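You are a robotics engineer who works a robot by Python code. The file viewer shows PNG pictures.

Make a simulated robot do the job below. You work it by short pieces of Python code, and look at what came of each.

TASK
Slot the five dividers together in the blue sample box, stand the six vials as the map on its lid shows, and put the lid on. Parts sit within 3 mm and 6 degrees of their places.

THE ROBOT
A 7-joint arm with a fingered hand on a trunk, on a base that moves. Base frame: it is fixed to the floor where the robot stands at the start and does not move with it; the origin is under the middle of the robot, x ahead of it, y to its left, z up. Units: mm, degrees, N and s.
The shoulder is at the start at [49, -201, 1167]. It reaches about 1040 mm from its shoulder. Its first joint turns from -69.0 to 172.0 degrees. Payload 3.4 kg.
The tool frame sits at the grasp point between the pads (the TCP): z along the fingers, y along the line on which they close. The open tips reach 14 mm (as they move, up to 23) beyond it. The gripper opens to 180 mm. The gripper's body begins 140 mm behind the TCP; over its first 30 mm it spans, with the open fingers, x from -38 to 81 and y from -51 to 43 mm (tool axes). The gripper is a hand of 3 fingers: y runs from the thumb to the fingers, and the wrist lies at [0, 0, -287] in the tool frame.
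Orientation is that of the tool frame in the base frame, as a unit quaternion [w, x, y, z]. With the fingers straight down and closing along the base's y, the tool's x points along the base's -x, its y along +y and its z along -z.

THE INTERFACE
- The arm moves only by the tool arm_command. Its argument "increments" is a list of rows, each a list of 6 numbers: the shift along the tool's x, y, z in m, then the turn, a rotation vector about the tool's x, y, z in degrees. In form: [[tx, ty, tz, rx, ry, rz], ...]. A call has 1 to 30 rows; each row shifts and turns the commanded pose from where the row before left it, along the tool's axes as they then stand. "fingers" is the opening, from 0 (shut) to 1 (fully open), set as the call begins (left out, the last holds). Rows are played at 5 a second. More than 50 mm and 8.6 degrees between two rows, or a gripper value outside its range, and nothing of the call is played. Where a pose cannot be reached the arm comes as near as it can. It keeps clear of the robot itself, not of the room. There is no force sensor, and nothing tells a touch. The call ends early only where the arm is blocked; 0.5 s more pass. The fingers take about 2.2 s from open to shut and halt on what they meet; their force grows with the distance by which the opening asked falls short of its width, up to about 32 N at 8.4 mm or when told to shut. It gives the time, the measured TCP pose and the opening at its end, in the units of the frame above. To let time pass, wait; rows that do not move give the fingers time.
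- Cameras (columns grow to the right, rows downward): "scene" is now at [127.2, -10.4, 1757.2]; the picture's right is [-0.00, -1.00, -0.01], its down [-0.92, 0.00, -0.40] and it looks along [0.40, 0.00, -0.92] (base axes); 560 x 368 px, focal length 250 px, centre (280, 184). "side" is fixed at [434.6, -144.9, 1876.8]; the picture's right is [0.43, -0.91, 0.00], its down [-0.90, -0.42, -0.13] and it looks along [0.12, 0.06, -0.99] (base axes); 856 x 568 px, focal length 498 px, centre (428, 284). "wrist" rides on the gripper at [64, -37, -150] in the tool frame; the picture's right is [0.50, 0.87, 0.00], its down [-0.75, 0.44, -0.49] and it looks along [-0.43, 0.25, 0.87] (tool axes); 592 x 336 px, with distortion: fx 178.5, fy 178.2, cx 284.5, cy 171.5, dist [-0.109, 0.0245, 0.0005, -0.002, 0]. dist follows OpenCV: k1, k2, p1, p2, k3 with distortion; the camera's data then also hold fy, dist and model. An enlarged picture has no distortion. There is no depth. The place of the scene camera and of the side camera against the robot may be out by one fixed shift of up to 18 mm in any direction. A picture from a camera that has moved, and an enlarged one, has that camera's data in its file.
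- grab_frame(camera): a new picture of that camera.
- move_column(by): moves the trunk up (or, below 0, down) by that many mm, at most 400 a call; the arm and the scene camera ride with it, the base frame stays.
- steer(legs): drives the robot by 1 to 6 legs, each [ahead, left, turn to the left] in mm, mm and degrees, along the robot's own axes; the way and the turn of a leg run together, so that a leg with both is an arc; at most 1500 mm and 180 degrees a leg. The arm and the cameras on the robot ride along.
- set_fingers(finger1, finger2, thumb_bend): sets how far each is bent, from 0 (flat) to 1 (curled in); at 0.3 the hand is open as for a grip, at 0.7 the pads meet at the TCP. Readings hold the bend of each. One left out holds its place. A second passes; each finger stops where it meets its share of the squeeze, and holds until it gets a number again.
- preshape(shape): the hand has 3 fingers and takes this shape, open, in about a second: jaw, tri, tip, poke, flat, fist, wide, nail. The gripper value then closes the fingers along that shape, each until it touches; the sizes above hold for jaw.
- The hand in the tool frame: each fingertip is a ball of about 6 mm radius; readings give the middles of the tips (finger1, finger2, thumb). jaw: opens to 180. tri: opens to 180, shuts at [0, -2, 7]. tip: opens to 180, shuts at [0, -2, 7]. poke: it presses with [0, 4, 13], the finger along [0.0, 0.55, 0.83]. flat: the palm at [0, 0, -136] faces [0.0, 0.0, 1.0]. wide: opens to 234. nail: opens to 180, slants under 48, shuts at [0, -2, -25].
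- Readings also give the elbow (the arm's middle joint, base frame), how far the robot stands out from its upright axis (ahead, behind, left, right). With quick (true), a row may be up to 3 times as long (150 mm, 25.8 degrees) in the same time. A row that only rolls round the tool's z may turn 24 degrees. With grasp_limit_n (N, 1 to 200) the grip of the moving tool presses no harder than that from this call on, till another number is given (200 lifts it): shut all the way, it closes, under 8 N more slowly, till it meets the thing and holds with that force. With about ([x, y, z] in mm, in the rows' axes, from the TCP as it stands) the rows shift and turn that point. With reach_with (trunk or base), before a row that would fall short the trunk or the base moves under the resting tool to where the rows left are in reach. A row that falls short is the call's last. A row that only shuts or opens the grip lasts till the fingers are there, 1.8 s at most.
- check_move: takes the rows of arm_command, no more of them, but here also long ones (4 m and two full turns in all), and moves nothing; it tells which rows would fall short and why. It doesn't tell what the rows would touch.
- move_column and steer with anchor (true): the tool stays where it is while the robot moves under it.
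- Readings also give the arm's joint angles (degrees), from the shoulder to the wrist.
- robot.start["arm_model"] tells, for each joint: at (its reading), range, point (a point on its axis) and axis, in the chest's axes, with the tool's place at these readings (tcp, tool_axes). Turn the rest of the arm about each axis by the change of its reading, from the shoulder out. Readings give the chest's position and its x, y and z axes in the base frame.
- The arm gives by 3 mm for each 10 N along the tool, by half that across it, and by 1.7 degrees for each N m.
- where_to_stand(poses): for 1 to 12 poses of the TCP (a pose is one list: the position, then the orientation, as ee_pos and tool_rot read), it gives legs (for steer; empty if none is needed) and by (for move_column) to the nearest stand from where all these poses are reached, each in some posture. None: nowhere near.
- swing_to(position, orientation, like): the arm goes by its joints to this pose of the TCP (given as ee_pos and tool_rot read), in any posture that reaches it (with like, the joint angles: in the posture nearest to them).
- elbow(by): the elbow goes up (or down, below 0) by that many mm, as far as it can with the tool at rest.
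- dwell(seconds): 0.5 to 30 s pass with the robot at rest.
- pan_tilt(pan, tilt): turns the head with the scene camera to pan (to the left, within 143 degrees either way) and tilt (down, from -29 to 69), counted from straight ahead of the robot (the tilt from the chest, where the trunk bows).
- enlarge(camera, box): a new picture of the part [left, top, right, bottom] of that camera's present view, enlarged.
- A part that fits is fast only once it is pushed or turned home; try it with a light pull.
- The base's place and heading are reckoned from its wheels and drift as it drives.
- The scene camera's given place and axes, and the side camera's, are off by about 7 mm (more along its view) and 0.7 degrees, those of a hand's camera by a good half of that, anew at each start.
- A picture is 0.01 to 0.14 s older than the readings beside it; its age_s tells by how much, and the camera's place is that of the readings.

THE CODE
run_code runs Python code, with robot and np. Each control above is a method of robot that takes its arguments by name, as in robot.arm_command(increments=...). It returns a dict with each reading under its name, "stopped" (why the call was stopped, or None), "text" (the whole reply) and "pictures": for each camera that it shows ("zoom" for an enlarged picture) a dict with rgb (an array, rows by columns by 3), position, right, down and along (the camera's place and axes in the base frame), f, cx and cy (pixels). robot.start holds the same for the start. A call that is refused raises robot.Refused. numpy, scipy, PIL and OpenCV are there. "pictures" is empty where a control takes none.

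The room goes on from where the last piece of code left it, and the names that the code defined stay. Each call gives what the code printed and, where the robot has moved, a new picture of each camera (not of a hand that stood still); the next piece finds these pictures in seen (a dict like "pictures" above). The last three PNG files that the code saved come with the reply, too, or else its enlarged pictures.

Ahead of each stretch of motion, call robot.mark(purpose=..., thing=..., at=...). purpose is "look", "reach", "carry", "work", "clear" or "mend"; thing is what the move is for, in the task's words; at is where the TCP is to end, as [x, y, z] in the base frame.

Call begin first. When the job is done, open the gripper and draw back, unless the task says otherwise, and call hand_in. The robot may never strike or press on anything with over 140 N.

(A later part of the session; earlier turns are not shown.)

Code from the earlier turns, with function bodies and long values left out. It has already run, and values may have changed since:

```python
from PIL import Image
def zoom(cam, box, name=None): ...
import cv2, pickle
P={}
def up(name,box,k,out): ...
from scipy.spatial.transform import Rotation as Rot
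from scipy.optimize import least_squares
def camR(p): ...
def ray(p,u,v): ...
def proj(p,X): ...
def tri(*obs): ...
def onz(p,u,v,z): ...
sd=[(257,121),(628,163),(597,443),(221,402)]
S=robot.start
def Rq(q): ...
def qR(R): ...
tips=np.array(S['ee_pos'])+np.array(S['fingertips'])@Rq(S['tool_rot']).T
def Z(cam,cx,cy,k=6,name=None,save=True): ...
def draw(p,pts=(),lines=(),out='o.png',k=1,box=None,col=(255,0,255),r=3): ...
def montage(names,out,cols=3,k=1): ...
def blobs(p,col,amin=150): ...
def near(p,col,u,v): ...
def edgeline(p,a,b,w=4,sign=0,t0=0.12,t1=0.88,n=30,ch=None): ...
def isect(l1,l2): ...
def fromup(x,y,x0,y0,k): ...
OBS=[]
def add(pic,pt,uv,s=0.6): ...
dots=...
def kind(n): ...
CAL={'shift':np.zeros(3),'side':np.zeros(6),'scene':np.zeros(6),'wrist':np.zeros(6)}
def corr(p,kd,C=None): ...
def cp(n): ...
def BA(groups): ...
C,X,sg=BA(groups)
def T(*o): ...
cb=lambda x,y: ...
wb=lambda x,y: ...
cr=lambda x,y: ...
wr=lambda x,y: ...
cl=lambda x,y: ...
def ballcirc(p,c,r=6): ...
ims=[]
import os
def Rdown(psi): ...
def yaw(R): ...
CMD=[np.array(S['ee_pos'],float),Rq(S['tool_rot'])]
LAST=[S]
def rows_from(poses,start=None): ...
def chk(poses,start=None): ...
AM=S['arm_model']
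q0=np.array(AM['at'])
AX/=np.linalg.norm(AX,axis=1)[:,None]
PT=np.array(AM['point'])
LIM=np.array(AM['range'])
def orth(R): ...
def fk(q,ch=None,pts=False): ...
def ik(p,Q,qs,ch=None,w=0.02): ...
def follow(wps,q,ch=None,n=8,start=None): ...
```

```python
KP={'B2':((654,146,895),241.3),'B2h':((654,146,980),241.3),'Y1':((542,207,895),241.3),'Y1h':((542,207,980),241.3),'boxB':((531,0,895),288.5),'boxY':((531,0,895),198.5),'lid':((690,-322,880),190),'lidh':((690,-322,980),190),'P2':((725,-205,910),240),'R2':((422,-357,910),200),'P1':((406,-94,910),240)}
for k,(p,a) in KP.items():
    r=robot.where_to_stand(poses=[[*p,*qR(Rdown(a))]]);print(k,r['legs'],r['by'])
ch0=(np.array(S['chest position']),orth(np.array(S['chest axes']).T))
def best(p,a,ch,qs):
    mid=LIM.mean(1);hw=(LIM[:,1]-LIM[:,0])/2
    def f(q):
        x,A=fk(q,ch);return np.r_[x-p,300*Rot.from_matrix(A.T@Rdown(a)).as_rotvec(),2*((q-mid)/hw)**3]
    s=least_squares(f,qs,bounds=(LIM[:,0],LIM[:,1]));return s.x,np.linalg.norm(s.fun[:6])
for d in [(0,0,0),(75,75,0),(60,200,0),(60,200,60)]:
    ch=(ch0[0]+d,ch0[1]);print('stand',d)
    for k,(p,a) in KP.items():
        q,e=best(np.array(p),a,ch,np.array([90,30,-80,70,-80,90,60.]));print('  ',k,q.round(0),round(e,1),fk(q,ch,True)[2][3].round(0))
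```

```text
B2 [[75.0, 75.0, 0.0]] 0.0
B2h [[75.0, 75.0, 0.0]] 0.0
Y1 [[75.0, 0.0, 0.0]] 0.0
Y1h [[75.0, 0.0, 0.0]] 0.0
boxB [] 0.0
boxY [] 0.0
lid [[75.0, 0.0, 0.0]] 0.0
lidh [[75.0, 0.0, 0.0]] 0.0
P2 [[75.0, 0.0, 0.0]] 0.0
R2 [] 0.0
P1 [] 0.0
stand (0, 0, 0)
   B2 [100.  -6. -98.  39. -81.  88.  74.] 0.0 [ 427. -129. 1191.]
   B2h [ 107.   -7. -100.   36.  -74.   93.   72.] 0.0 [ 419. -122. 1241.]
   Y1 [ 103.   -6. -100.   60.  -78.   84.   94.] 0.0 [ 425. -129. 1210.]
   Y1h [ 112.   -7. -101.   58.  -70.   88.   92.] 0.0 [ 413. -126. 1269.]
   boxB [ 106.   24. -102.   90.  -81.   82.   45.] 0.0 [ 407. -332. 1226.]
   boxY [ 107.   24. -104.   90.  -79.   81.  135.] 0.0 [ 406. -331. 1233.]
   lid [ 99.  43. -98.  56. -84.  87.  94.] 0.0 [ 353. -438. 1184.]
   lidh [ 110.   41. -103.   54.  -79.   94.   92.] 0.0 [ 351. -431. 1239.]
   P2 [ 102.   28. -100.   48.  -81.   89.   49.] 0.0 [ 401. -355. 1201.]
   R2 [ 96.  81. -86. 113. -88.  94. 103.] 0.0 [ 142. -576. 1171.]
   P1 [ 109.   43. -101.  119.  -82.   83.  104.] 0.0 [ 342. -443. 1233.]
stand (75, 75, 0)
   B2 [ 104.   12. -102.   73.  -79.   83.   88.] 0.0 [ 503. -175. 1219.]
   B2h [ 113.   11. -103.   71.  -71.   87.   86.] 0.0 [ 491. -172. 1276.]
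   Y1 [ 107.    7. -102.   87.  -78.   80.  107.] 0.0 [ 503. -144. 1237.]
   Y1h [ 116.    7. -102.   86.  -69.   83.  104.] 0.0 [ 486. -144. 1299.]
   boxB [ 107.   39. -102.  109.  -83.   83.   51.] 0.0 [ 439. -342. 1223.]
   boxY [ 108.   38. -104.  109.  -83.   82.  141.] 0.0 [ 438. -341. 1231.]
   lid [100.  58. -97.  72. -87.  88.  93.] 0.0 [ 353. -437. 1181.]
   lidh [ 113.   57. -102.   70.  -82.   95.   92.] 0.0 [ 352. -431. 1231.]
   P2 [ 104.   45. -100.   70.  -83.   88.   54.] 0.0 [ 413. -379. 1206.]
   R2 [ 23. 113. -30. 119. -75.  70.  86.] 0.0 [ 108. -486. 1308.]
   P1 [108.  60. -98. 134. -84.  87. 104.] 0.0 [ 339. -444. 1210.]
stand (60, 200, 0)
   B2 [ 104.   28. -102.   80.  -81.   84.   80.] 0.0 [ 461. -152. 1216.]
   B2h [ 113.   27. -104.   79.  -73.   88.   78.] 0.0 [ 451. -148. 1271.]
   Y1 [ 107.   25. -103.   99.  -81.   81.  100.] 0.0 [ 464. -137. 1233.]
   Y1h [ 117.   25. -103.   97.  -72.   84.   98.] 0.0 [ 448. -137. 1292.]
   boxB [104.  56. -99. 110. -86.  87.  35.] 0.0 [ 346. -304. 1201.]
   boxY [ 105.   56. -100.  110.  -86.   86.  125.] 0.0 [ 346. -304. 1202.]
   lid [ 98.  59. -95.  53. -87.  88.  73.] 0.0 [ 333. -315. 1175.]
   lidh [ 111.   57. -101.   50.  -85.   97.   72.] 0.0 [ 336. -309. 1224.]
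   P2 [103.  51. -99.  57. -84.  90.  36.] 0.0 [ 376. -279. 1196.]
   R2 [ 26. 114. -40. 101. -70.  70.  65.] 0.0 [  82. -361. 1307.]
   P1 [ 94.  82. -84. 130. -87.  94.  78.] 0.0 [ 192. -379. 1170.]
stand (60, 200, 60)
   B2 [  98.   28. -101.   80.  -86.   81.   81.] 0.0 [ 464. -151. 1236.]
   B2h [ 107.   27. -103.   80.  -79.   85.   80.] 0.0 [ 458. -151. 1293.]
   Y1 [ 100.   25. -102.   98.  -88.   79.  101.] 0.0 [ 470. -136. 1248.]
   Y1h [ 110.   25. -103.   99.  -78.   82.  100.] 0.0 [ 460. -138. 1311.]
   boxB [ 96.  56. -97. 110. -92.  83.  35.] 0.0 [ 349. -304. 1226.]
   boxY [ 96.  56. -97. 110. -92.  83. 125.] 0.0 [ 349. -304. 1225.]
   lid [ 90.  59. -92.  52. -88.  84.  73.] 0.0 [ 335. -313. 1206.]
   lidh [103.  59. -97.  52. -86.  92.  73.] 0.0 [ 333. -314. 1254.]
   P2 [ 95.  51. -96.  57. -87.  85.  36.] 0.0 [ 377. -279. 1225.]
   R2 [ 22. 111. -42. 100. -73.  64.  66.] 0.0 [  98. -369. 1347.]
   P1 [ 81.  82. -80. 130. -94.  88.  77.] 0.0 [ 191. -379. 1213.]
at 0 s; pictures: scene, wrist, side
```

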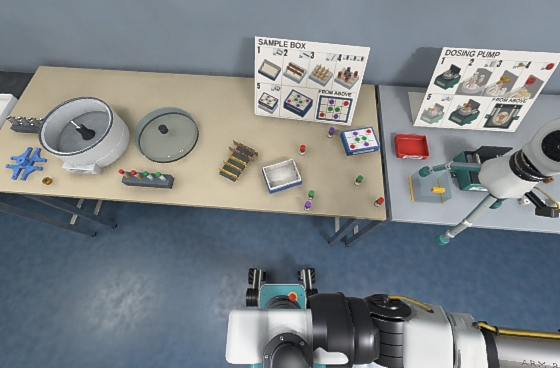

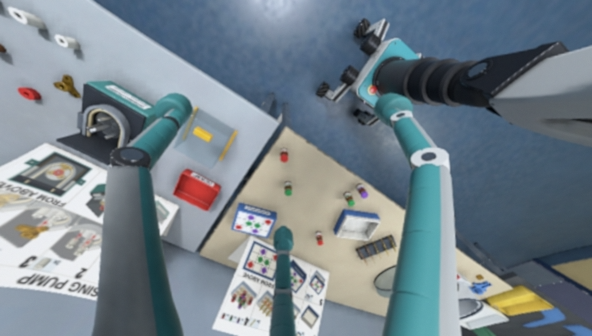

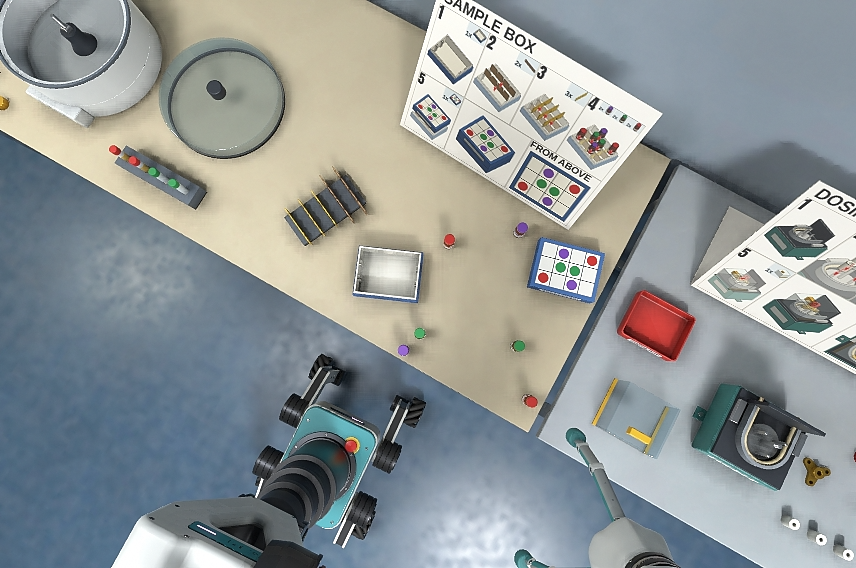

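```python
for k,(p,a) in KP.items(): print(k,chk([(p,a)]).split('\n')[0])
print(chk([((680,170,880),241)]).split('\n')[0])
print(chk([((700,190,880),241)]).split('\n')[0])
qt,e=best(np.array([640,120,1000.]),241.3,ch0,np.array([90,30,-80,70,-80,90,60.]));print(qt,e)
for t in np.linspace(0,1,11):
    p,Q,J=fk(q0+(qt-q0)*t,pts=True);print(p.round(0),Q[:,2].round(2),round(yaw(Q)),J[3].round(0))
# card and other tall things
print(T(('sd_v3',(0,0)),('sc_v3',(0,0))) if 0 else '')
P['sd_full']=S['pictures']['side'];P['sc_full']=S['pictures']['scene']
print('card top right',T(('sd_full',(661,114)),('sc_full',(370,47))),'bottom right',T(('sd_full',(568,229)),('sc_full',(351,126))),'bottom left',T(('sd_full',(401,125)),('sc_full',(254,115))))
```

```text
B2 would fall short: row 1 (row 1: joint 1, 2 at its end (1 is at the shoulder); short by 266.0 mm and 23.0 degrees; another posture of the arm reaches the last pose; with reach_with the robot looks for a place from which the rows are in reach)
B2h would fall short: row 1 (row 1: joint 2 at its end (1 is at the shoulder); short by 264.0 mm and 24.0 degrees; another posture of the arm reaches the last pose; with reach_with the robot looks for a place from which the rows are in reach)
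Y1 would fall short: row 1 (row 1: joint 1, 2 at its end (1 is at the shoulder); short by 284.0 mm and 24.0 degrees; another posture of the arm reaches the last pose; with reach_with the robot looks for a place from which the rows are in reach)
Y1h would fall short: row 1 (row 1: joint 2 at its end (1 is at the shoulder); short by 278.0 mm and 25.0 degrees; another posture of the arm reaches the last pose; with reach_with the robot looks for a place from which the rows are in reach)
boxB would fall short: row 1 (row 1: joint 1, 2 at its end (1 is at the shoulder); short by 74.0 mm and 14.0 degrees; another posture of the arm reaches the last pose; with reach_with the robot looks for a place from which the rows are in reach)
boxY would fall short: row 1 (row 1: joint 1, 2 at its end (1 is at the shoulder); short by 74.0 mm and 3.0 degrees; another posture of the arm reaches the last pose; with reach_with the robot looks for a place from which the rows are in reach)
lid every row is in reach
lidh every row is in reach
P2 would fall short: row 1 (row 1: joint 1, 2 at its end (1 is at the shoulder); short by 47.0 mm and 5.0 degrees; another posture of the arm reaches the last pose; with reach_with the robot looks for a place from which the rows are in reach)
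R2 every row is in reach
P1 every row is in reach
would fall short: row 1 (row 1: joint 1, 2 at its end (1 is at the shoulder); short by 305.0 mm and 25.0 degrees; another posture of the arm reaches the last pose; with reach_with the robot looks for a place from which the rows are in reach)
would fall short: row 1 (row 1: joint 1, 2 at its end (1 is at the shoulder); short by 332.0 mm and 26.0 degrees; the last pose is in reach with the trunk moved by -50.0 mm; with reach_with the robot looks for a place from which the rows are in reach)
[ 110.85   -1.43 -101.84   45.94  -70.58   92.12   74.83] 0.01750548205526461
[ 316. -411. 1166.] [ 0. -0. -1.] 180 [  21. -557. 1316.]
[ 353. -418. 1129.] [ 0.03  0.23 -0.97] 180 [  41. -580. 1243.]
[ 400. -403. 1088.] [ 0.04  0.43 -0.9 ] 182 [  81. -586. 1177.]
[ 452. -363. 1050.] [-0.    0.57 -0.82] 186 [ 138. -575. 1125.]
[ 504. -299. 1021.] [-0.07  0.65 -0.76] 192 [ 204. -547. 1093.]
[ 547. -219. 1003.] [-0.16  0.66 -0.73] 200 [ 273. -504. 1083.]
[ 577. -131.  992.] [-0.23  0.62 -0.75] 208 [ 336. -449. 1094.]
[596. -47. 986.] [-0.28  0.52 -0.81] 218 [ 386. -383. 1123.]
[607.  26. 983.] [-0.26  0.38 -0.89] 227 [ 419. -312. 1166.]
[620.  81. 985.] [-0.17  0.2  -0.97] 235 [ 430. -236. 1215.]
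[ 640.  120. 1000.] [ 0.  0. -1.] 241 [ 420. -161. 1263.]

card top right (array([ 916.29, -313.71, 1129.35]), [0.0, 0.0]) bottom right (array([ 775.32, -297.05,  861.64]), [2.3, 2.3]) bottom left (array([838.17, 120.31, 855.54]), [1.9, 1.9])
at 0 s; pictures: scene, wrist, side
```

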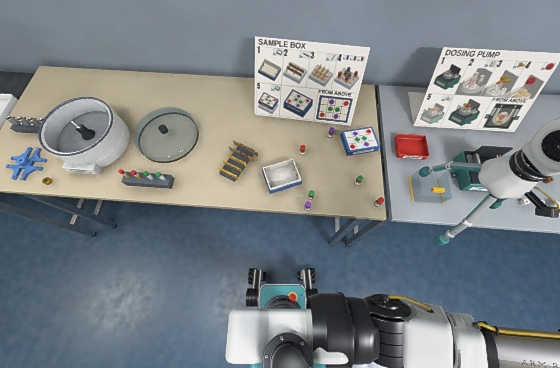

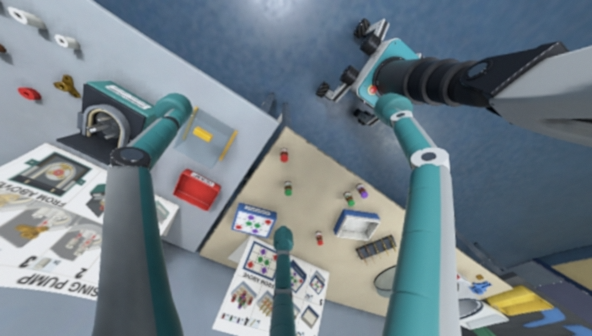

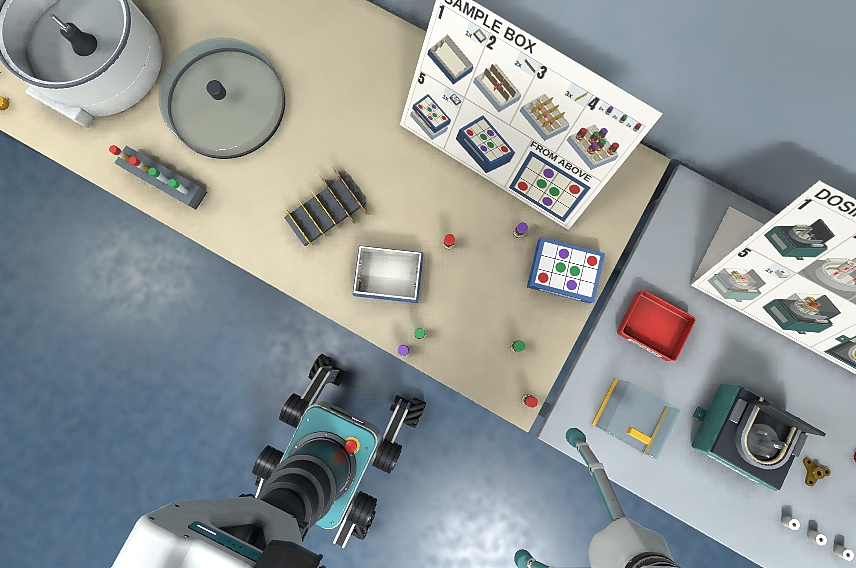

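```python
tp=np.array([605,80,1035.])
qt,e=best(tp,241.3,ch0,np.array([90,30,-80,70,-80,90,60.]));print(qt,e)
ft=np.array(S['fingertips'])
low=min((lambda p,Q:(p+ft@Q.T)[:,2].min())(*fk(q0+(qt-q0)*t)) for t in np.linspace(0,1,21));print('lowest tip',low)
def show(r):
    LAST[0]=r;R=Rq(r['tool_rot'])
    print('t',r['time'],'stopped',r['stopped'],'pos',r['ee_pos'],'yaw %.2f'%yaw(R),'z-axis tilt deg',np.degrees(R[:2,2]).round(2),'grip',r['grip_width'],'tips',r['fingertips'],'q',r['joint angles'])
    print('   err',np.array(r['ee_pos'])-CMD[0],np.degrees(Rot.from_matrix(R@CMD[1].T).as_rotvec()),'chest',r['chest position'],r['robot x, y, heading'])
if low>945:
    robot.mark(purpose='reach',thing='first brown divider',at=[654,146,897])
    r=robot.swing_to(position=tp.tolist(),orientation=[float(x) for x in qR(Rdown(241.3))],like=qt.tolist())
    CMD[:]=[tp,Rdown(241.3)];show(r);print(r['text'])
```

```text
[ 116.82    7.2  -103.78   60.51  -66.33   91.31   79.7 ] 0.010713910855846595
lowest tip 967.0063514900515
t 5.3 stopped None pos [604.3, 79.3, 1036.8] yaw 241.34 z-axis tilt deg [-0.3  -0.18] grip 180.2 tips [[83.2, 48.3, 7.7], [-82.7, 47.9, 6.6], [0.0, -96.3, 6.8]] q [116.8, 7.3, -102.8, 61.0, -66.9, 92.1, 80.3]
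   err [-0.7 -0.7  1.8] [-0.18  0.3   0.04] chest [33.6, -1.4, 1168.9] [0.3, -3.5, -0.2]
time: 5.3
ee_pos: [604.3, 79.3, 1036.8]
tool_rot: [-0.003, -0.51, 0.86, 0.0]
grip_width: 180.2
shape: jaw
bend: [0.3, 0.3, 0.3]
fingertips: [[83.2, 48.3, 7.7], [-82.7, 47.9, 6.6], [0.0, -96.3, 6.8]]
joint angles: [116.8, 7.3, -102.8, 61.0, -66.9, 92.1, 80.3]
elbow: [412.4, -220.7, 1300.9]
trunk travel left (down, up): [-275.0, 267.0]
robot x, y, heading: [0.3, -3.5, -0.2]
stands out: [707.0, 255.0, 237.0, 302.0]
chest position: [33.6, -1.4, 1168.9]
chest axes: [[0.995, 0.0002, -0.1002], [0.0, 1.0, 0.0019], [0.1002, -0.0019, 0.995]]
head pan, tilt: [-0.1, 66.4]
at 5 s; pictures: scene, wrist, side
```

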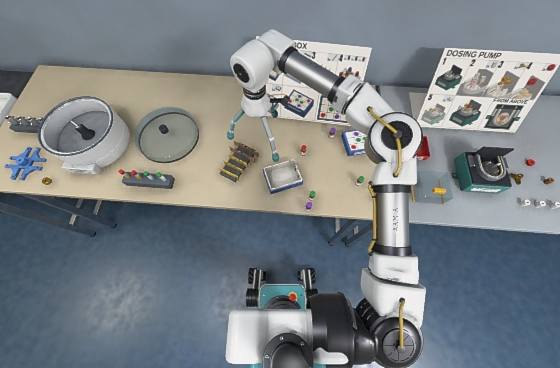

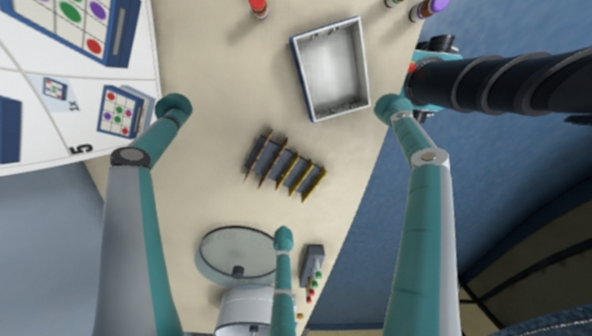

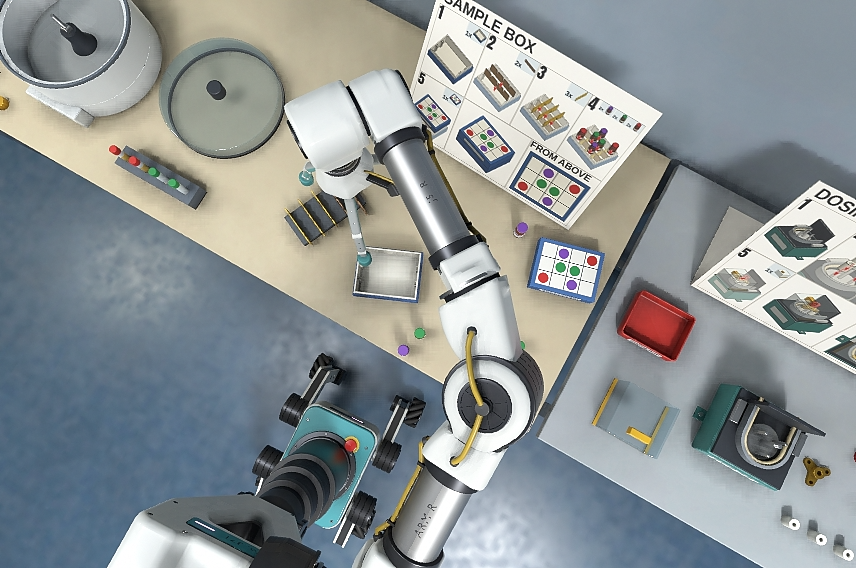

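```python
Z('wrist',330,68,2.8,'w1_box');Z('wrist',284,165,4,'w1_rack');
Z('scene',282,172,6,'sc1_box',False);Z('scene',240,152,6,'sc1_rack',False);Z('side',335,220,4,'sd1_f',False)
Z('wrist',330,45,5,'w1_boxa',False);Z('wrist',335,100,5,'w1_boxb',False)
for n in ['w1_box','w1_rack']: print({k:v for k,v in P[n].items() if k!='rgb'})
draw(cp('w1_box'),[X[k] for k in ['bA','bB','bC','bD']],out='w1_box.png',k=2.5)
up('w1_rack',(0,0,592,336),2.5,'w1_rack.png')
r=LAST[0];tips=np.array(r['ee_pos'])+np.array(r['fingertips'])@Rq(r['tool_rot']).T
draw(cp('sd1_f'),list(tips)+[X[k] for k in ['bA','bB','bC','bD']],[ballcirc(cp('sd1_f'),t) for t in tips],out='c.png',k=1.5)
```

```text
{'position': array([ 608.3,    6.4, 1184.9]), 'right': array([-1.  , -0.02,  0.01]), 'down': array([-0.02,  0.87,  0.49]), 'along': array([-0.02,  0.49, -0.87]), 'f': 417.1, 'cx': 171.4, 'cy': 438.0, 'age_s': 0.044}
{'position': array([ 608.3,    6.4, 1184.9]), 'right': array([-1.  , -0.02,  0.01]), 'down': array([-0.02,  0.87,  0.49]), 'along': array([-0.02,  0.49, -0.87]), 'f': 690.4, 'cx': 297.1, 'cy': 193.5, 'age_s': 0.044}
at 5 s; pictures: w1_box.png, w1_rack.png, c.png
```

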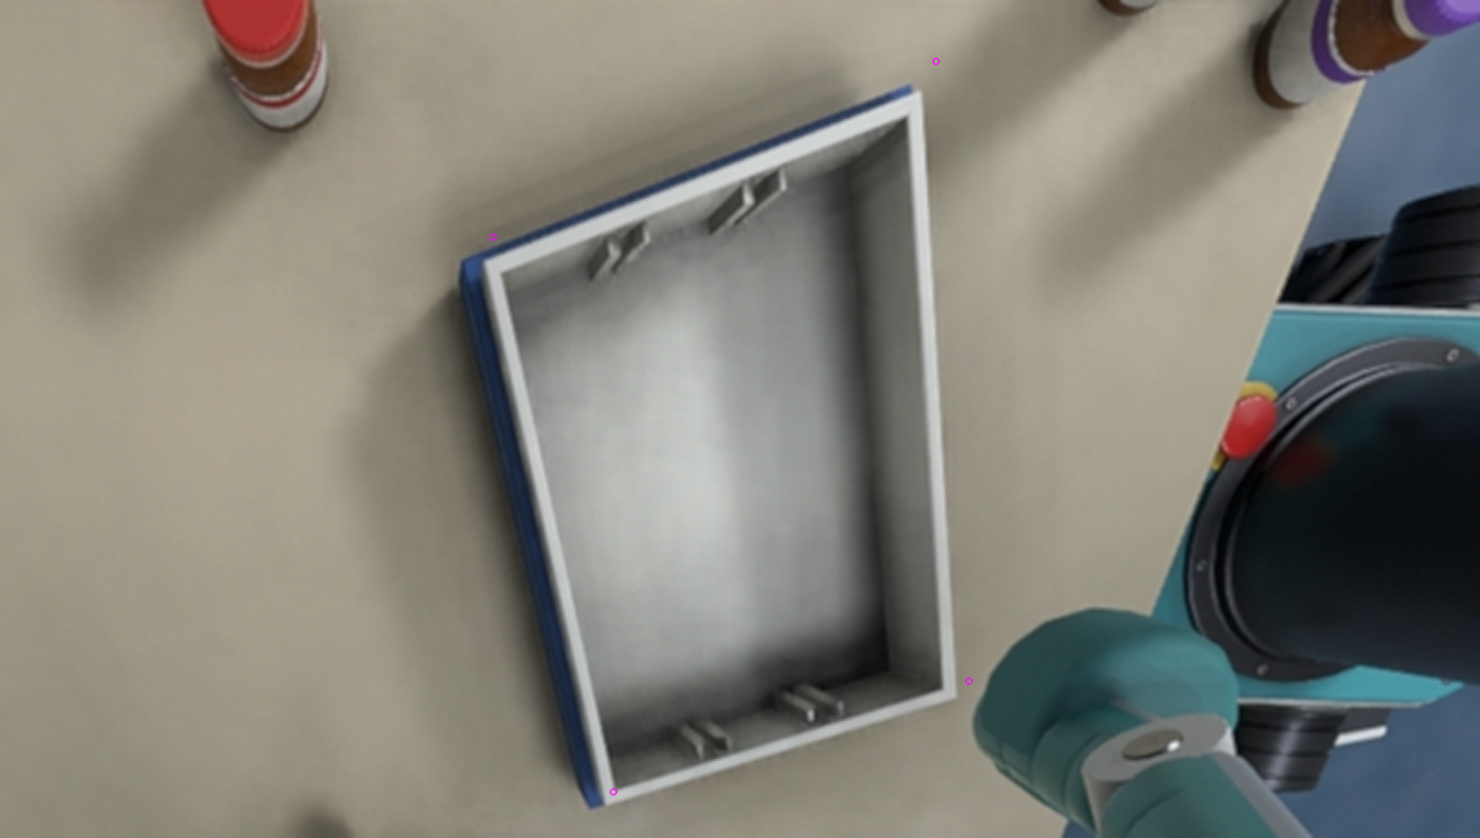

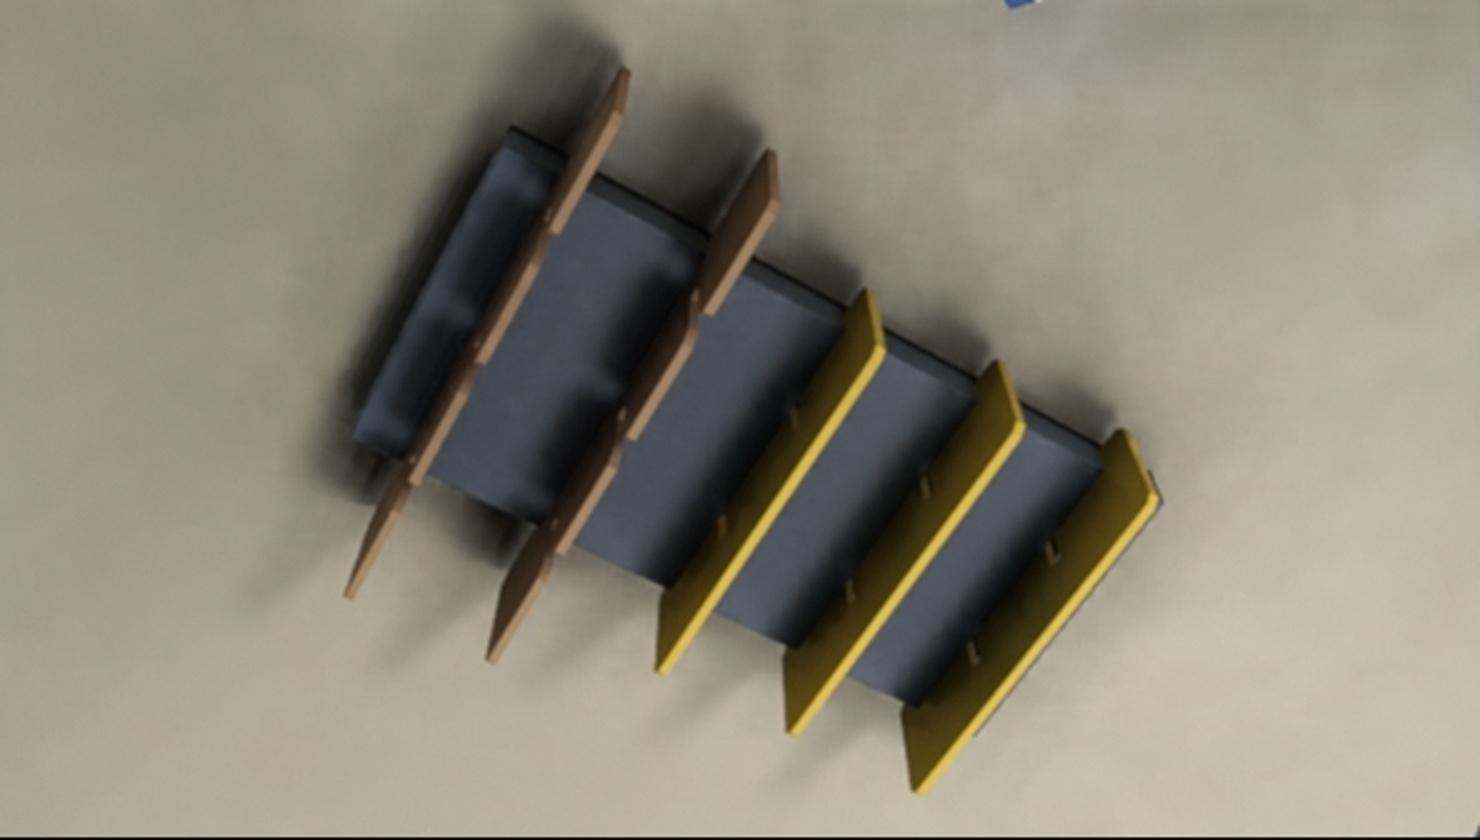

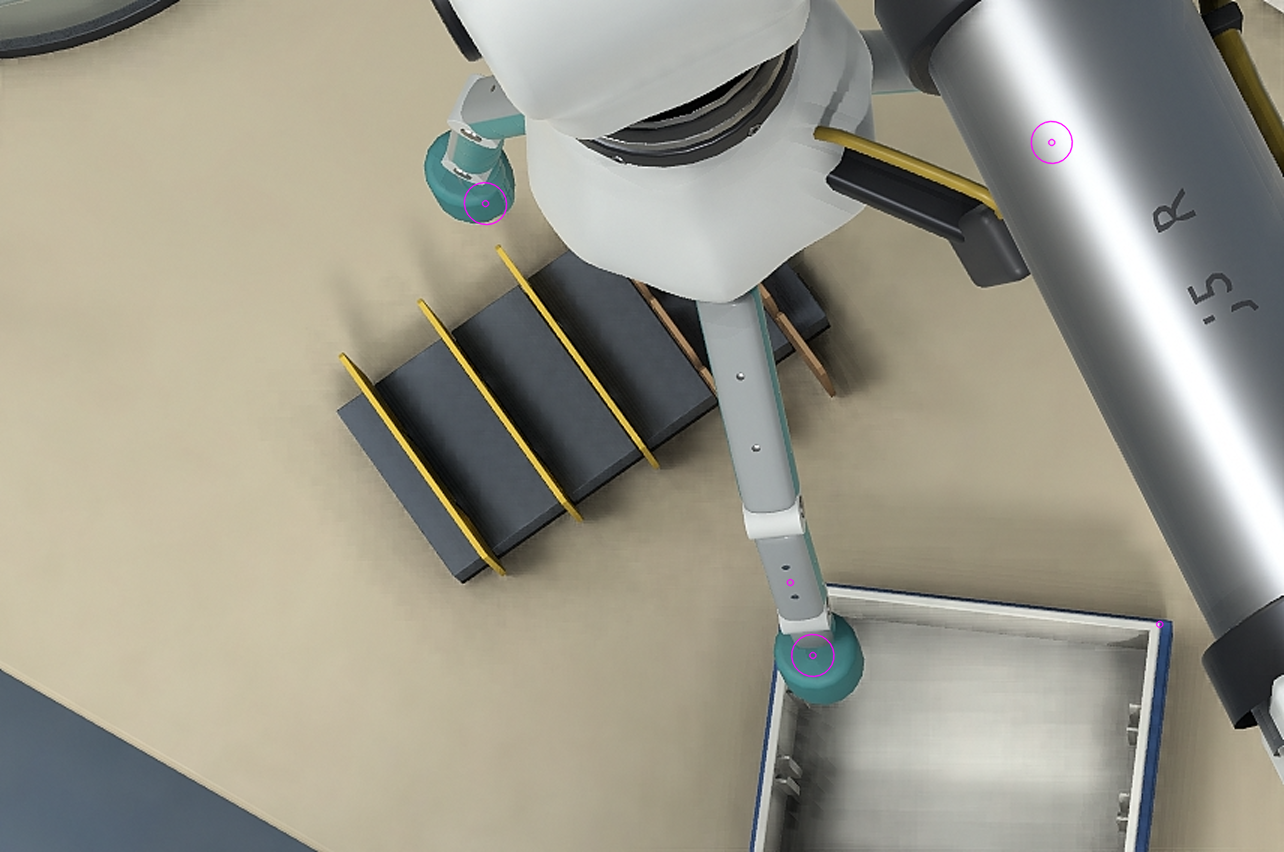

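```python
def rimfit(n,outer,wpx,w=2.5,skip=None):
    # outer: 4 corners A,B,C,D in px ; returns refined outer and inner corners
    p=P[n];outer=np.array(outer,float);c=outer.mean(0)
    Lo=[];Li=[]
    H=cv2.getPerspectiveTransform(np.float32([[-61.7,46.7],[61.7,46.7],[61.7,-46.7],[-61.7,-46.7]]),np.float32(outer))
    inner=cv2.perspectiveTransform(np.float32([[[-58.7,43.7],[58.7,43.7],[58.7,-43.7],[-58.7,-43.7]]]),H)[0]
    for i in range(4):
        a,b=outer[i],outer[(i+1)%4];d=b-a;nn=np.array([-d[1],d[0]]);s=np.sign(nn@(c-a))
        t0,t1=(skip or {}).get(i,(0.08,0.92))
        Lo.append(edgeline(p,a,b,w=w,sign=s,t0=t0,t1=t1));Li.append(edgeline(p,inner[i],inner[(i+1)%4],w=w,sign=-s,t0=t0,t1=t1))
    O=np.array([isect(Lo[i-1],Lo[i]) for i in range(4)]);I=np.array([isect(Li[i-1],Li[i]) for i in range(4)])
    return O,I
f25=lambda x,y:fromup(x,y,0,0,2.5)
RIM={}
RIM['sd_box']=rimfit('sd_box',sd,9,w=3.5)
RIM['sc_box']=rimfit('sc_box',[fromup(*b,140,50,4) for b in [(101,316),(820,101),(1020,588),(277,822)]],4,w=2)
RIM['w0_box']=rimfit('w0_box',[fromup(*w,130,50,4) for w in [(888,803),(163,700),(380,271),(1158,387)]],4,w=2)
RIM['w1_box']=rimfit('w1_box',[f25(*w) for w in [(607,803),(484,261),(921,91),(957,696)]],4,w=2)
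for n,(O,I) in RIM.items(): print(n,O.ravel(),I.ravel())
up('sc1_box',(140,50,420,330),3,'a.png');up('sc1_rack',(130,60,430,360),3.5,'b.png')
```

```text
sd_box [256.07 121.06 629.59 161.86 596.83 443.54 219.15 401.51] [264.   131.04 618.18 169.97 587.89 433.68 229.57 393.52]
sc_box [164.1  128.74 344.67  74.52 395.03 197.96 208.67 256.45] [170.32 131.52 342.01  79.78 388.86 195.23 211.83 250.69]
w0_box [351.71 250.1  169.88 224.57 224.53 116.94 419.7  146.59] [349.2  245.95 176.62 221.53 227.53 121.16 411.77 150.31]
w1_box [241.97 321.65 193.06 103.78 368.14  35.53 382.16 278.44] [245.47 315.96 199.83 108.58 362.74  45.62 377.21 275.13]
at 5 s; pictures: a.png, b.png
```

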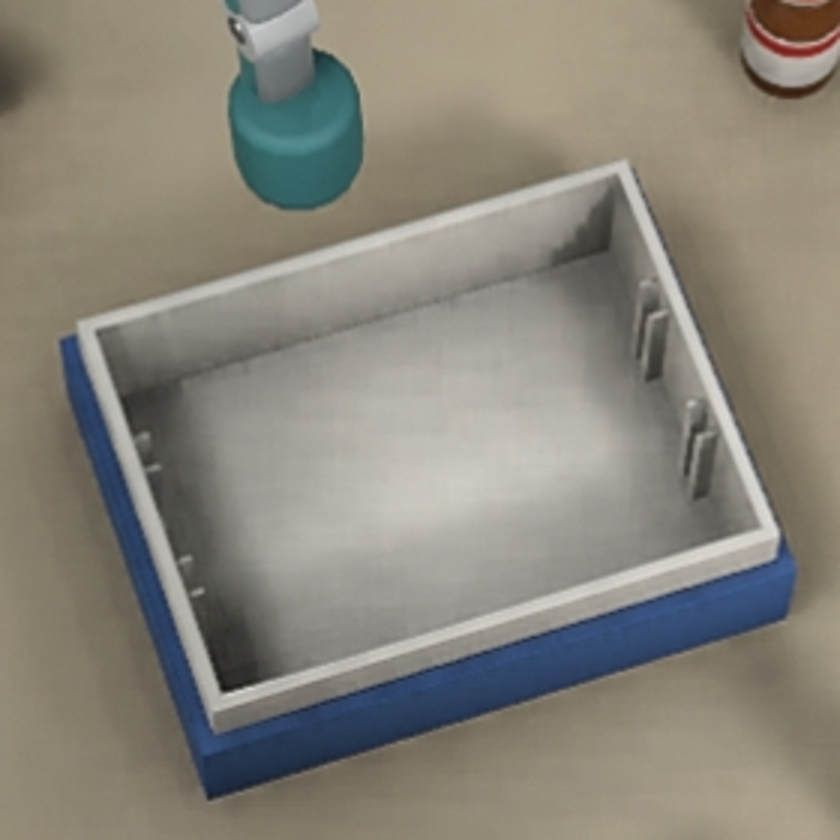

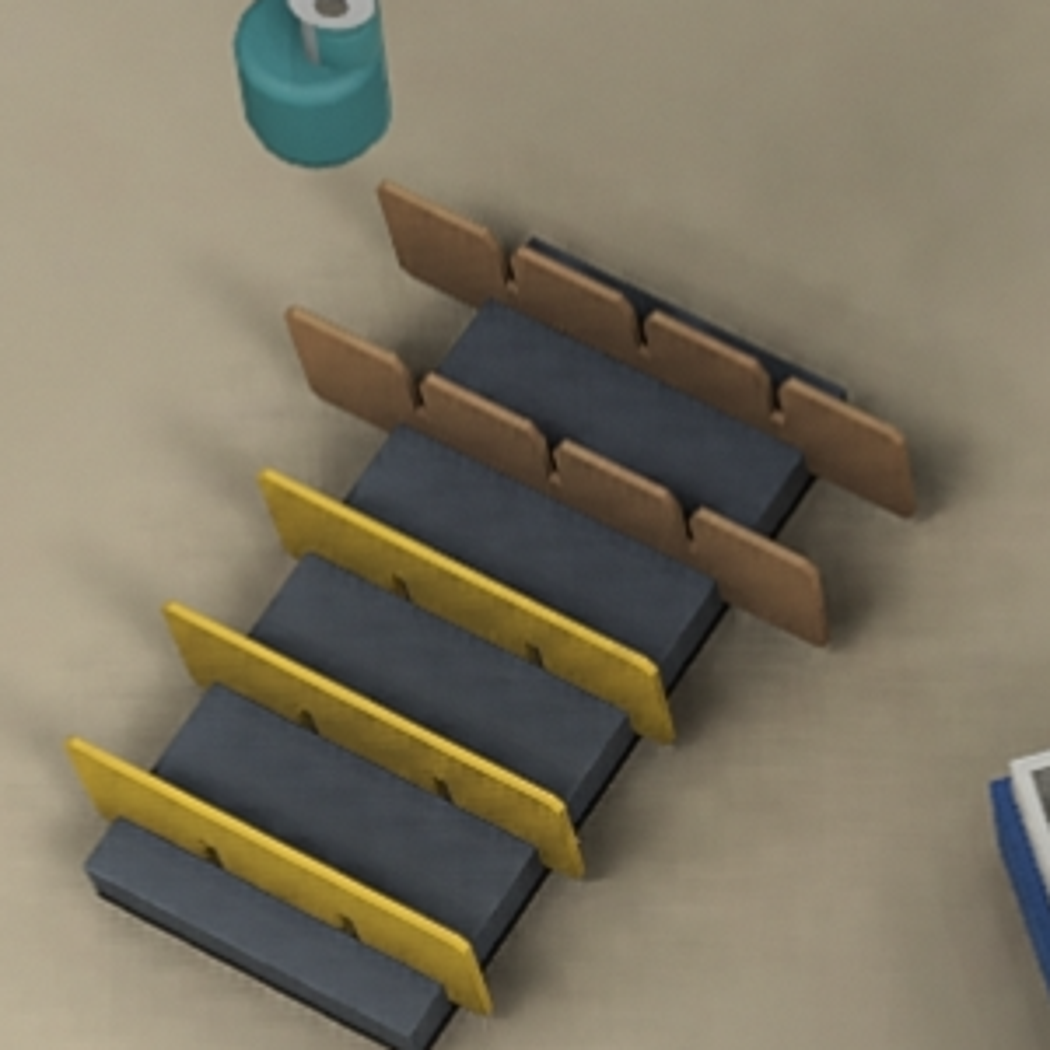

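```python
RIM['sc1_box']=rimfit('sc1_box',[fromup(*b,140,50,3) for b in [(77,322),(628,159),(780,530),(213,704)]],4,w=2)
OBS[:]=[o for o in OBS if o[1] not in('bA','bB','bC','bD')]
for n,(O,I) in RIM.items():
    for k,uv in zip(['bA','bB','bC','bD'],(O+I)/2): add(n,k,uv,0.6 if n.startswith('sd') else 0.35)
sr=lambda x,y:('sd_rack',fromup(x,y,160,20,2.5)); c1r=lambda x,y:('sc1_rack',fromup(x,y,130,60,3.5)); w1r=lambda x,y:('w1_rack',f25(x,y))
pp={'Y1f':[cr(54,633),sr(50,679),wr(1007,520),c1r(76,741),w1r(919,790)],
'Y2f':[cr(164,481),sr(248,542),wr(834,574),c1r(172,605),w1r(794,732)],
'Y3f':[cr(272,333),sr(443,407),wr(667,630),c1r(269,473),w1r(663,671)],
'B1f':[cr(302,150),sr(575,186),wr(524,720),c1r(295,310),w1r(492,659)],
'B2f':[cr(406,7),sr(769,53),wr(365,771),c1r(386,182),w1r(349,595)],
'Y1n':[cr(494,859),sr(411,1185),wr(897,268),c1r(466,941),w1r(1153,498)],
'Y2n':[cr(599,703),sr(609,1047),wr(714,323),c1r(560,802),w1r(1020,427)],
'Y3n':[cr(704,550),sr(806,912),c1r(652,666),w1r(880,351)],
'B1n':[cr(882,438),sr(1066,861),c1r(812,565),w1r(773,203)],
'B2n':[cr(980,291),sr(1260,724),c1r(900,434),w1r(619,111)]}
for k,l in pp.items():
    for n,uv in l: add(n,k,uv,0.9 if k[-1]=='f' else 1.3)
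import re
def station(n):
    m=re.match(r'(w|sc|sd)(\d*)_',n);return m.group(1)+(m.group(2) or '0')
ST={}
def corr(p,kd,C=None,st=None):
    C=C or CAL
    if isinstance(p,str): p=P[p]
    R=orth(camR(p)); c=C[kd]+(st if st is not None else 0); q=dict(p)
    q['position']=np.array(p['position'],float)+R.T@c[:3]+(C['shift'] if kd!='wrist' else 0)
    q['right'],q['down'],q['along']=Rot.from_rotvec(np.radians(c[3:])).as_matrix()@R
    return q
def cp(n): return corr(n,kind(n),st=ST.get(station(n)) if '_' in n else None)
SN=np.array([.35,.35,.35,.08,.08,.08])
def BA(groups,verbose=True):
    pts=sorted({o[1] for o in OBS}); X0=[tri(*[(cp(o[0]),o[2],o[3]) for o in OBS if o[1]==k])[0] for k in pts]
    sts=sorted({station(o[0]) for o in OBS if not o[0].startswith('sd')});ns=6*len(sts)
    x0=np.r_[CAL['shift'],CAL['side'],CAL['scene'],CAL['wrist'],np.ravel([ST.get(s,np.zeros(6)) for s in sts]),np.ravel(X0)]
    def un(x): return {'shift':x[:3],'side':x[3:9],'scene':x[9:15],'wrist':x[15:21]},dict(zip(sts,x[21:21+ns].reshape(-1,6))),dict(zip(pts,x[21+ns:].reshape(-1,3)))
    by={}
    for o in OBS: by.setdefault(o[0],[]).append(o)
    def f(x):
        C,Sx,X=un(x);r=[]
        for n,l in by.items():
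            c=corr(n,kind(n),C,Sx.get(station(n)))
            r.append(((proj(c,np.array([X[o[1]] for o in l]))-np.array([o[2:4] for o in l]))/np.array([[o[4]] for o in l])).ravel())
        r+= [C['shift']/9,C['side']/[4,4,7,.45,.45,.45],C['scene']/[4,4,7,.45,.45,.45],C['wrist']/[2.2,2.2,3.5,.27,.27,.27]]+[v/SN for v in Sx.values()]
        for g in groups:
            z=np.array([X[k][2] for k in g]);r.append((z-z.mean())/0.15)
        return np.concatenate(r)
    s=least_squares(f,x0);C,Sx,X=un(s.x);sg=np.sqrt(np.diag(np.linalg.inv(s.jac.T@s.jac)))
    CAL.update(C);ST.update(Sx)
    if verbose:
        print('cost',s.cost,len(s.fun)-len(x0));print(C);print('sig',sg[:21],sg[21+ns:21+ns+3]);print(Sx)
    return X
groups=[list(dots),['vG1','vG2','vP1','vP2','vR1','vR2'],['bA','bB','bC','bD'],list(pp)]
X=BA(groups)
for k in X: print(k,X[k])
print([round(np.linalg.norm(X[a]-X[b]),2) for a,b in [('bA','bB'),('bB','bC'),('bC','bD'),('bD','bA'),('dG1','dG2'),('Y1f','Y3f'),('Y1f','Y1n'),('B1f','B1n')]])
```

```text
cost 22.083552001043415 152
{'shift': array([-5.97, 14.08, -0.97]), 'side': array([-0.6 ,  0.74,  1.76,  0.18, -0.27, -0.07]), 'scene': array([-2.46,  0.17, -1.62,  0.43, -0.1 ,  0.17]), 'wrist': array([-0.75, -0.43, -0.79,  0.14,  0.03,  0.06])}
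sig [3.66 3.28 5.07 2.97 3.12 4.38 0.19 0.14 0.17 2.86 3.05 4.4  0.14 0.13 0.16 1.96 1.8  2.89 0.09 0.12 0.15] [2.27 2.01 3.25]
{'sc0': array([-0.04, -0.05,  0.13,  0.01, -0.  , -0.01]), 'sc1': array([ 0.03,  0.06, -0.13,  0.01,  0.  ,  0.02]), 'w0': array([-0.01, -0.02,  0.03,  0.  , -0.02,  0.02]), 'w1': array([-0.01,  0.01, -0.04,  0.01,  0.02, -0.02])}
B1f [655.22 215.96 890.42]
B1n [599.47 114.46 890.43]
B2f [683.44 200.53 890.44]
B2n [627.37  98.87 890.43]
Y1f [563.5  249.   890.42]
Y1n [522.43 174.   890.45]
Y2f [591.7  233.58 890.42]
Y2n [550.44 158.56 890.42]
Y3f [619.75 218.17 890.44]
Y3n [578.35 143.05 890.43]
bA [556.1   74.85 894.65]
bB [595.06 -40.43 894.64]
bC [508.53 -69.76 894.59]
bD [469.68  45.44 894.7 ]
dG1 [ 690.3  -307.1   886.76]
dG2 [ 695.6  -335.8   886.76]
dP1 [ 719.04 -301.84  886.75]
dP2 [ 666.89 -341.04  886.74]
dR1 [ 729.53 -359.27  886.76]
dR2 [ 656.39 -283.64  886.76]
vG1 [ 450.68 -106.66  901.07]
vG2 [ 510.52 -292.71  901.09]
vP1 [407.09 -91.76 901.05]
vP2 [ 728.33 -203.71  901.07]
vR1 [644.66 -81.44 901.06]
vR2 [ 422.96 -357.05  901.09]
[np.float64(121.68), np.float64(91.37), np.float64(121.57), np.float64(91.29), np.float64(29.18), np.float64(64.15), np.float64(85.5), np.float64(115.8)]
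at 5 s; pictures: none, as the robot has not moved
```

```python
from scipy.spatial.transform import Slerp
from scipy.interpolate import PchipInterpolator
def plan(wps,vmax=38,wmax=7.5,nmin=2,rnd=25,ease=True):
    """wps: list of (pos,R). Rounded polyline from CMD, eased in and out."""
    ps=[CMD[0]]+[np.array(p,float) for p,_ in wps];Rs=[CMD[1]]+[R if np.ndim(R)==2 else Rdown(R) for _,R in wps]
    ang=[np.degrees(Rot.from_matrix(a.T@b).magnitude()) for a,b in zip(Rs[:-1],Rs[1:])]
    d=[max(np.linalg.norm(b-a),g*vmax/wmax,1e-3) for a,b,g in zip(ps[:-1],ps[1:],ang)]
    s=np.r_[0,np.cumsum(d)];L=s[-1]
    sl=Slerp(s,Rot.from_matrix(Rs));Pn=np.array(ps)
    def pos(u):
        r=min(rnd,u,L-u);us=np.clip(u+np.linspace(-r,r,11),0,L)
        return np.array([np.interp(us,s,Pn[:,i]).mean() for i in range(3)])
    n=nmin
    while True:
        if ease:
            v=np.minimum(1,np.minimum(np.arange(n)+.7,n-np.arange(n)-.5)/2.5)
        else: v=np.ones(n)
        v=v/v.sum()*L
        if v.max()<=vmax: break
        n+=1
    us=np.minimum(np.cumsum(v),L)
    return [(pos(u),sl(u).as_matrix()) for u in us]
def go(wps,fingers=None,hold=0,limit=None,dry=False,**kw):
    poses=plan(wps,**kw)+[]
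    poses+= [poses[-1]]*hold
    rows=rows_from(poses)
    if dry or len(rows)>4:
        t=robot.check_move(increments=rows[:30])['text'].split('\n')[0]
        if dry or 'every row' not in t: print(len(rows),t);return None
    a=dict(increments=rows)
    if fingers is not None: a['fingers']=float(fingers)/180
    if limit is not None: a['grasp_limit_n']=limit
    r=robot.arm_command(**a);CMD[:]=poses[-1];show(r);return r
def divpose(k):
    c=(X[k+'f']+X[k+'n'])/2;d=X[k+'n']-X[k+'f'];return c,np.degrees(np.arctan2(d[1],d[0]))%360
for k in['B2','B1','Y3','Y2','Y1']: print(k,divpose(k))
c,a=divpose('B2');R=Rdown(a);g=c+2.4*R[:,1]
robot.mark(purpose='reach',thing='first brown divider',at=g.tolist())
r=go([(g+[0,0,38],R)],fingers=24,vmax=25,hold=2)
```

```text
B2 (array([655.41, 149.7 , 890.44]), np.float64(241.1212072496804))
B1 (array([627.34, 165.21, 890.43]), np.float64(241.2195886128248))
Y3 (array([599.05, 180.61, 890.44]), np.float64(241.13840568089194))
Y2 (array([571.07, 196.07, 890.42]), np.float64(241.18735633214237))
Y1 (array([542.97, 211.5 , 890.43]), np.float64(241.29882119492976))
t 7.9 stopped None pos [653.1, 150.6, 929.3] yaw 241.44 z-axis tilt deg [-0.06  0.1 ] grip 22.2 tips [[14.2, 7.3, 6.6], [-14.3, 8.1, 6.9], [-0.5, -14.6, 6.6]] q [106.1, -6.7, -106.4, 40.4, -70.0, 86.7, 73.8]
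   err [-0.21 -0.26  0.86] [0.1  0.06 0.32] chest [32.8, -1.7, 1168.6] [0.3, -3.5, -0.2]
at 8 s; pictures: scene, wrist, side
```

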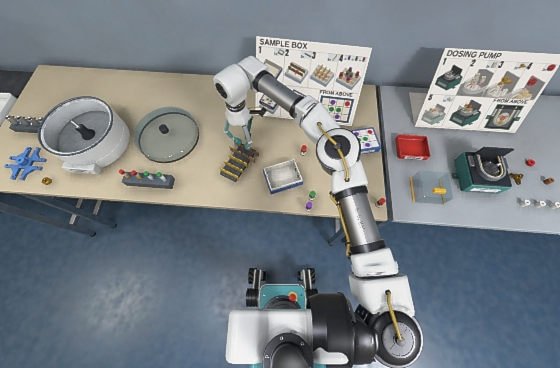

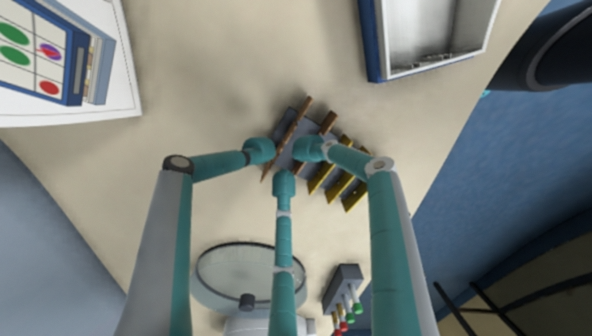

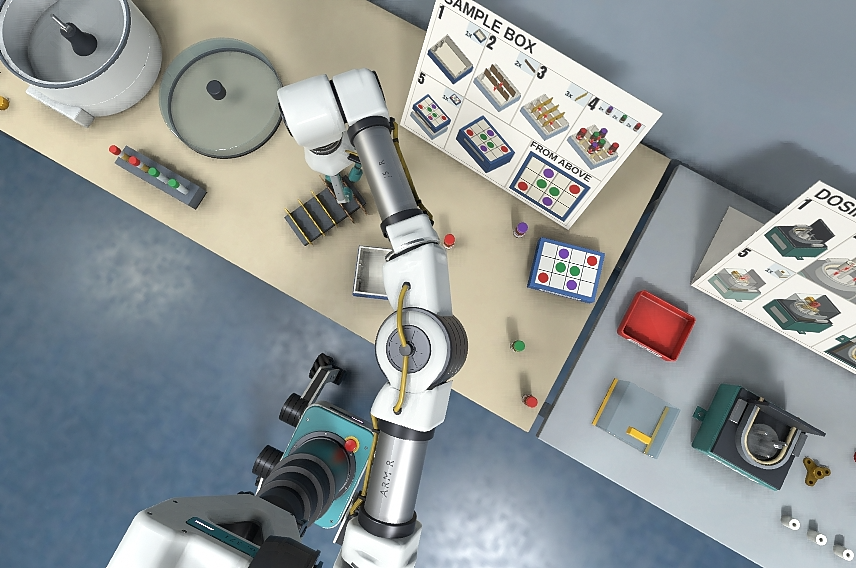

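```python
Z('wrist',305,152,2.7,'w2_rack',False);Z('wrist',285,165,5,'w2_f',False);Z('scene',240,152,6,'sc2_rack',False);Z('side',340,195,6,'sd2_f',False);Z('wrist',420,50,3.5,'w2_box',False)
def tipsW(r=None):
    r=r or LAST[0];return np.array(r['ee_pos'])+np.array(r['fingertips'])@Rq(r['tool_rot']).T
tips=tipsW();dv=[X[k] for k in pp]
def dr(n,out,k,box=None,pts=None,lines=()):
    p=cp(n);draw(p,list(tipsW())+list(dv if pts is None else pts),[ballcirc(p,t) for t in tipsW()]+list(lines),out=out,k=k,box=box)
dr('w2_rack','a.png',3,(100,0,592,336));dr('w2_f','b.png',2.5);dr('sc2_rack','c.png',3.5,(130,20,430,330))
```

```text
at 8 s; pictures: a.png, b.png, c.png
```

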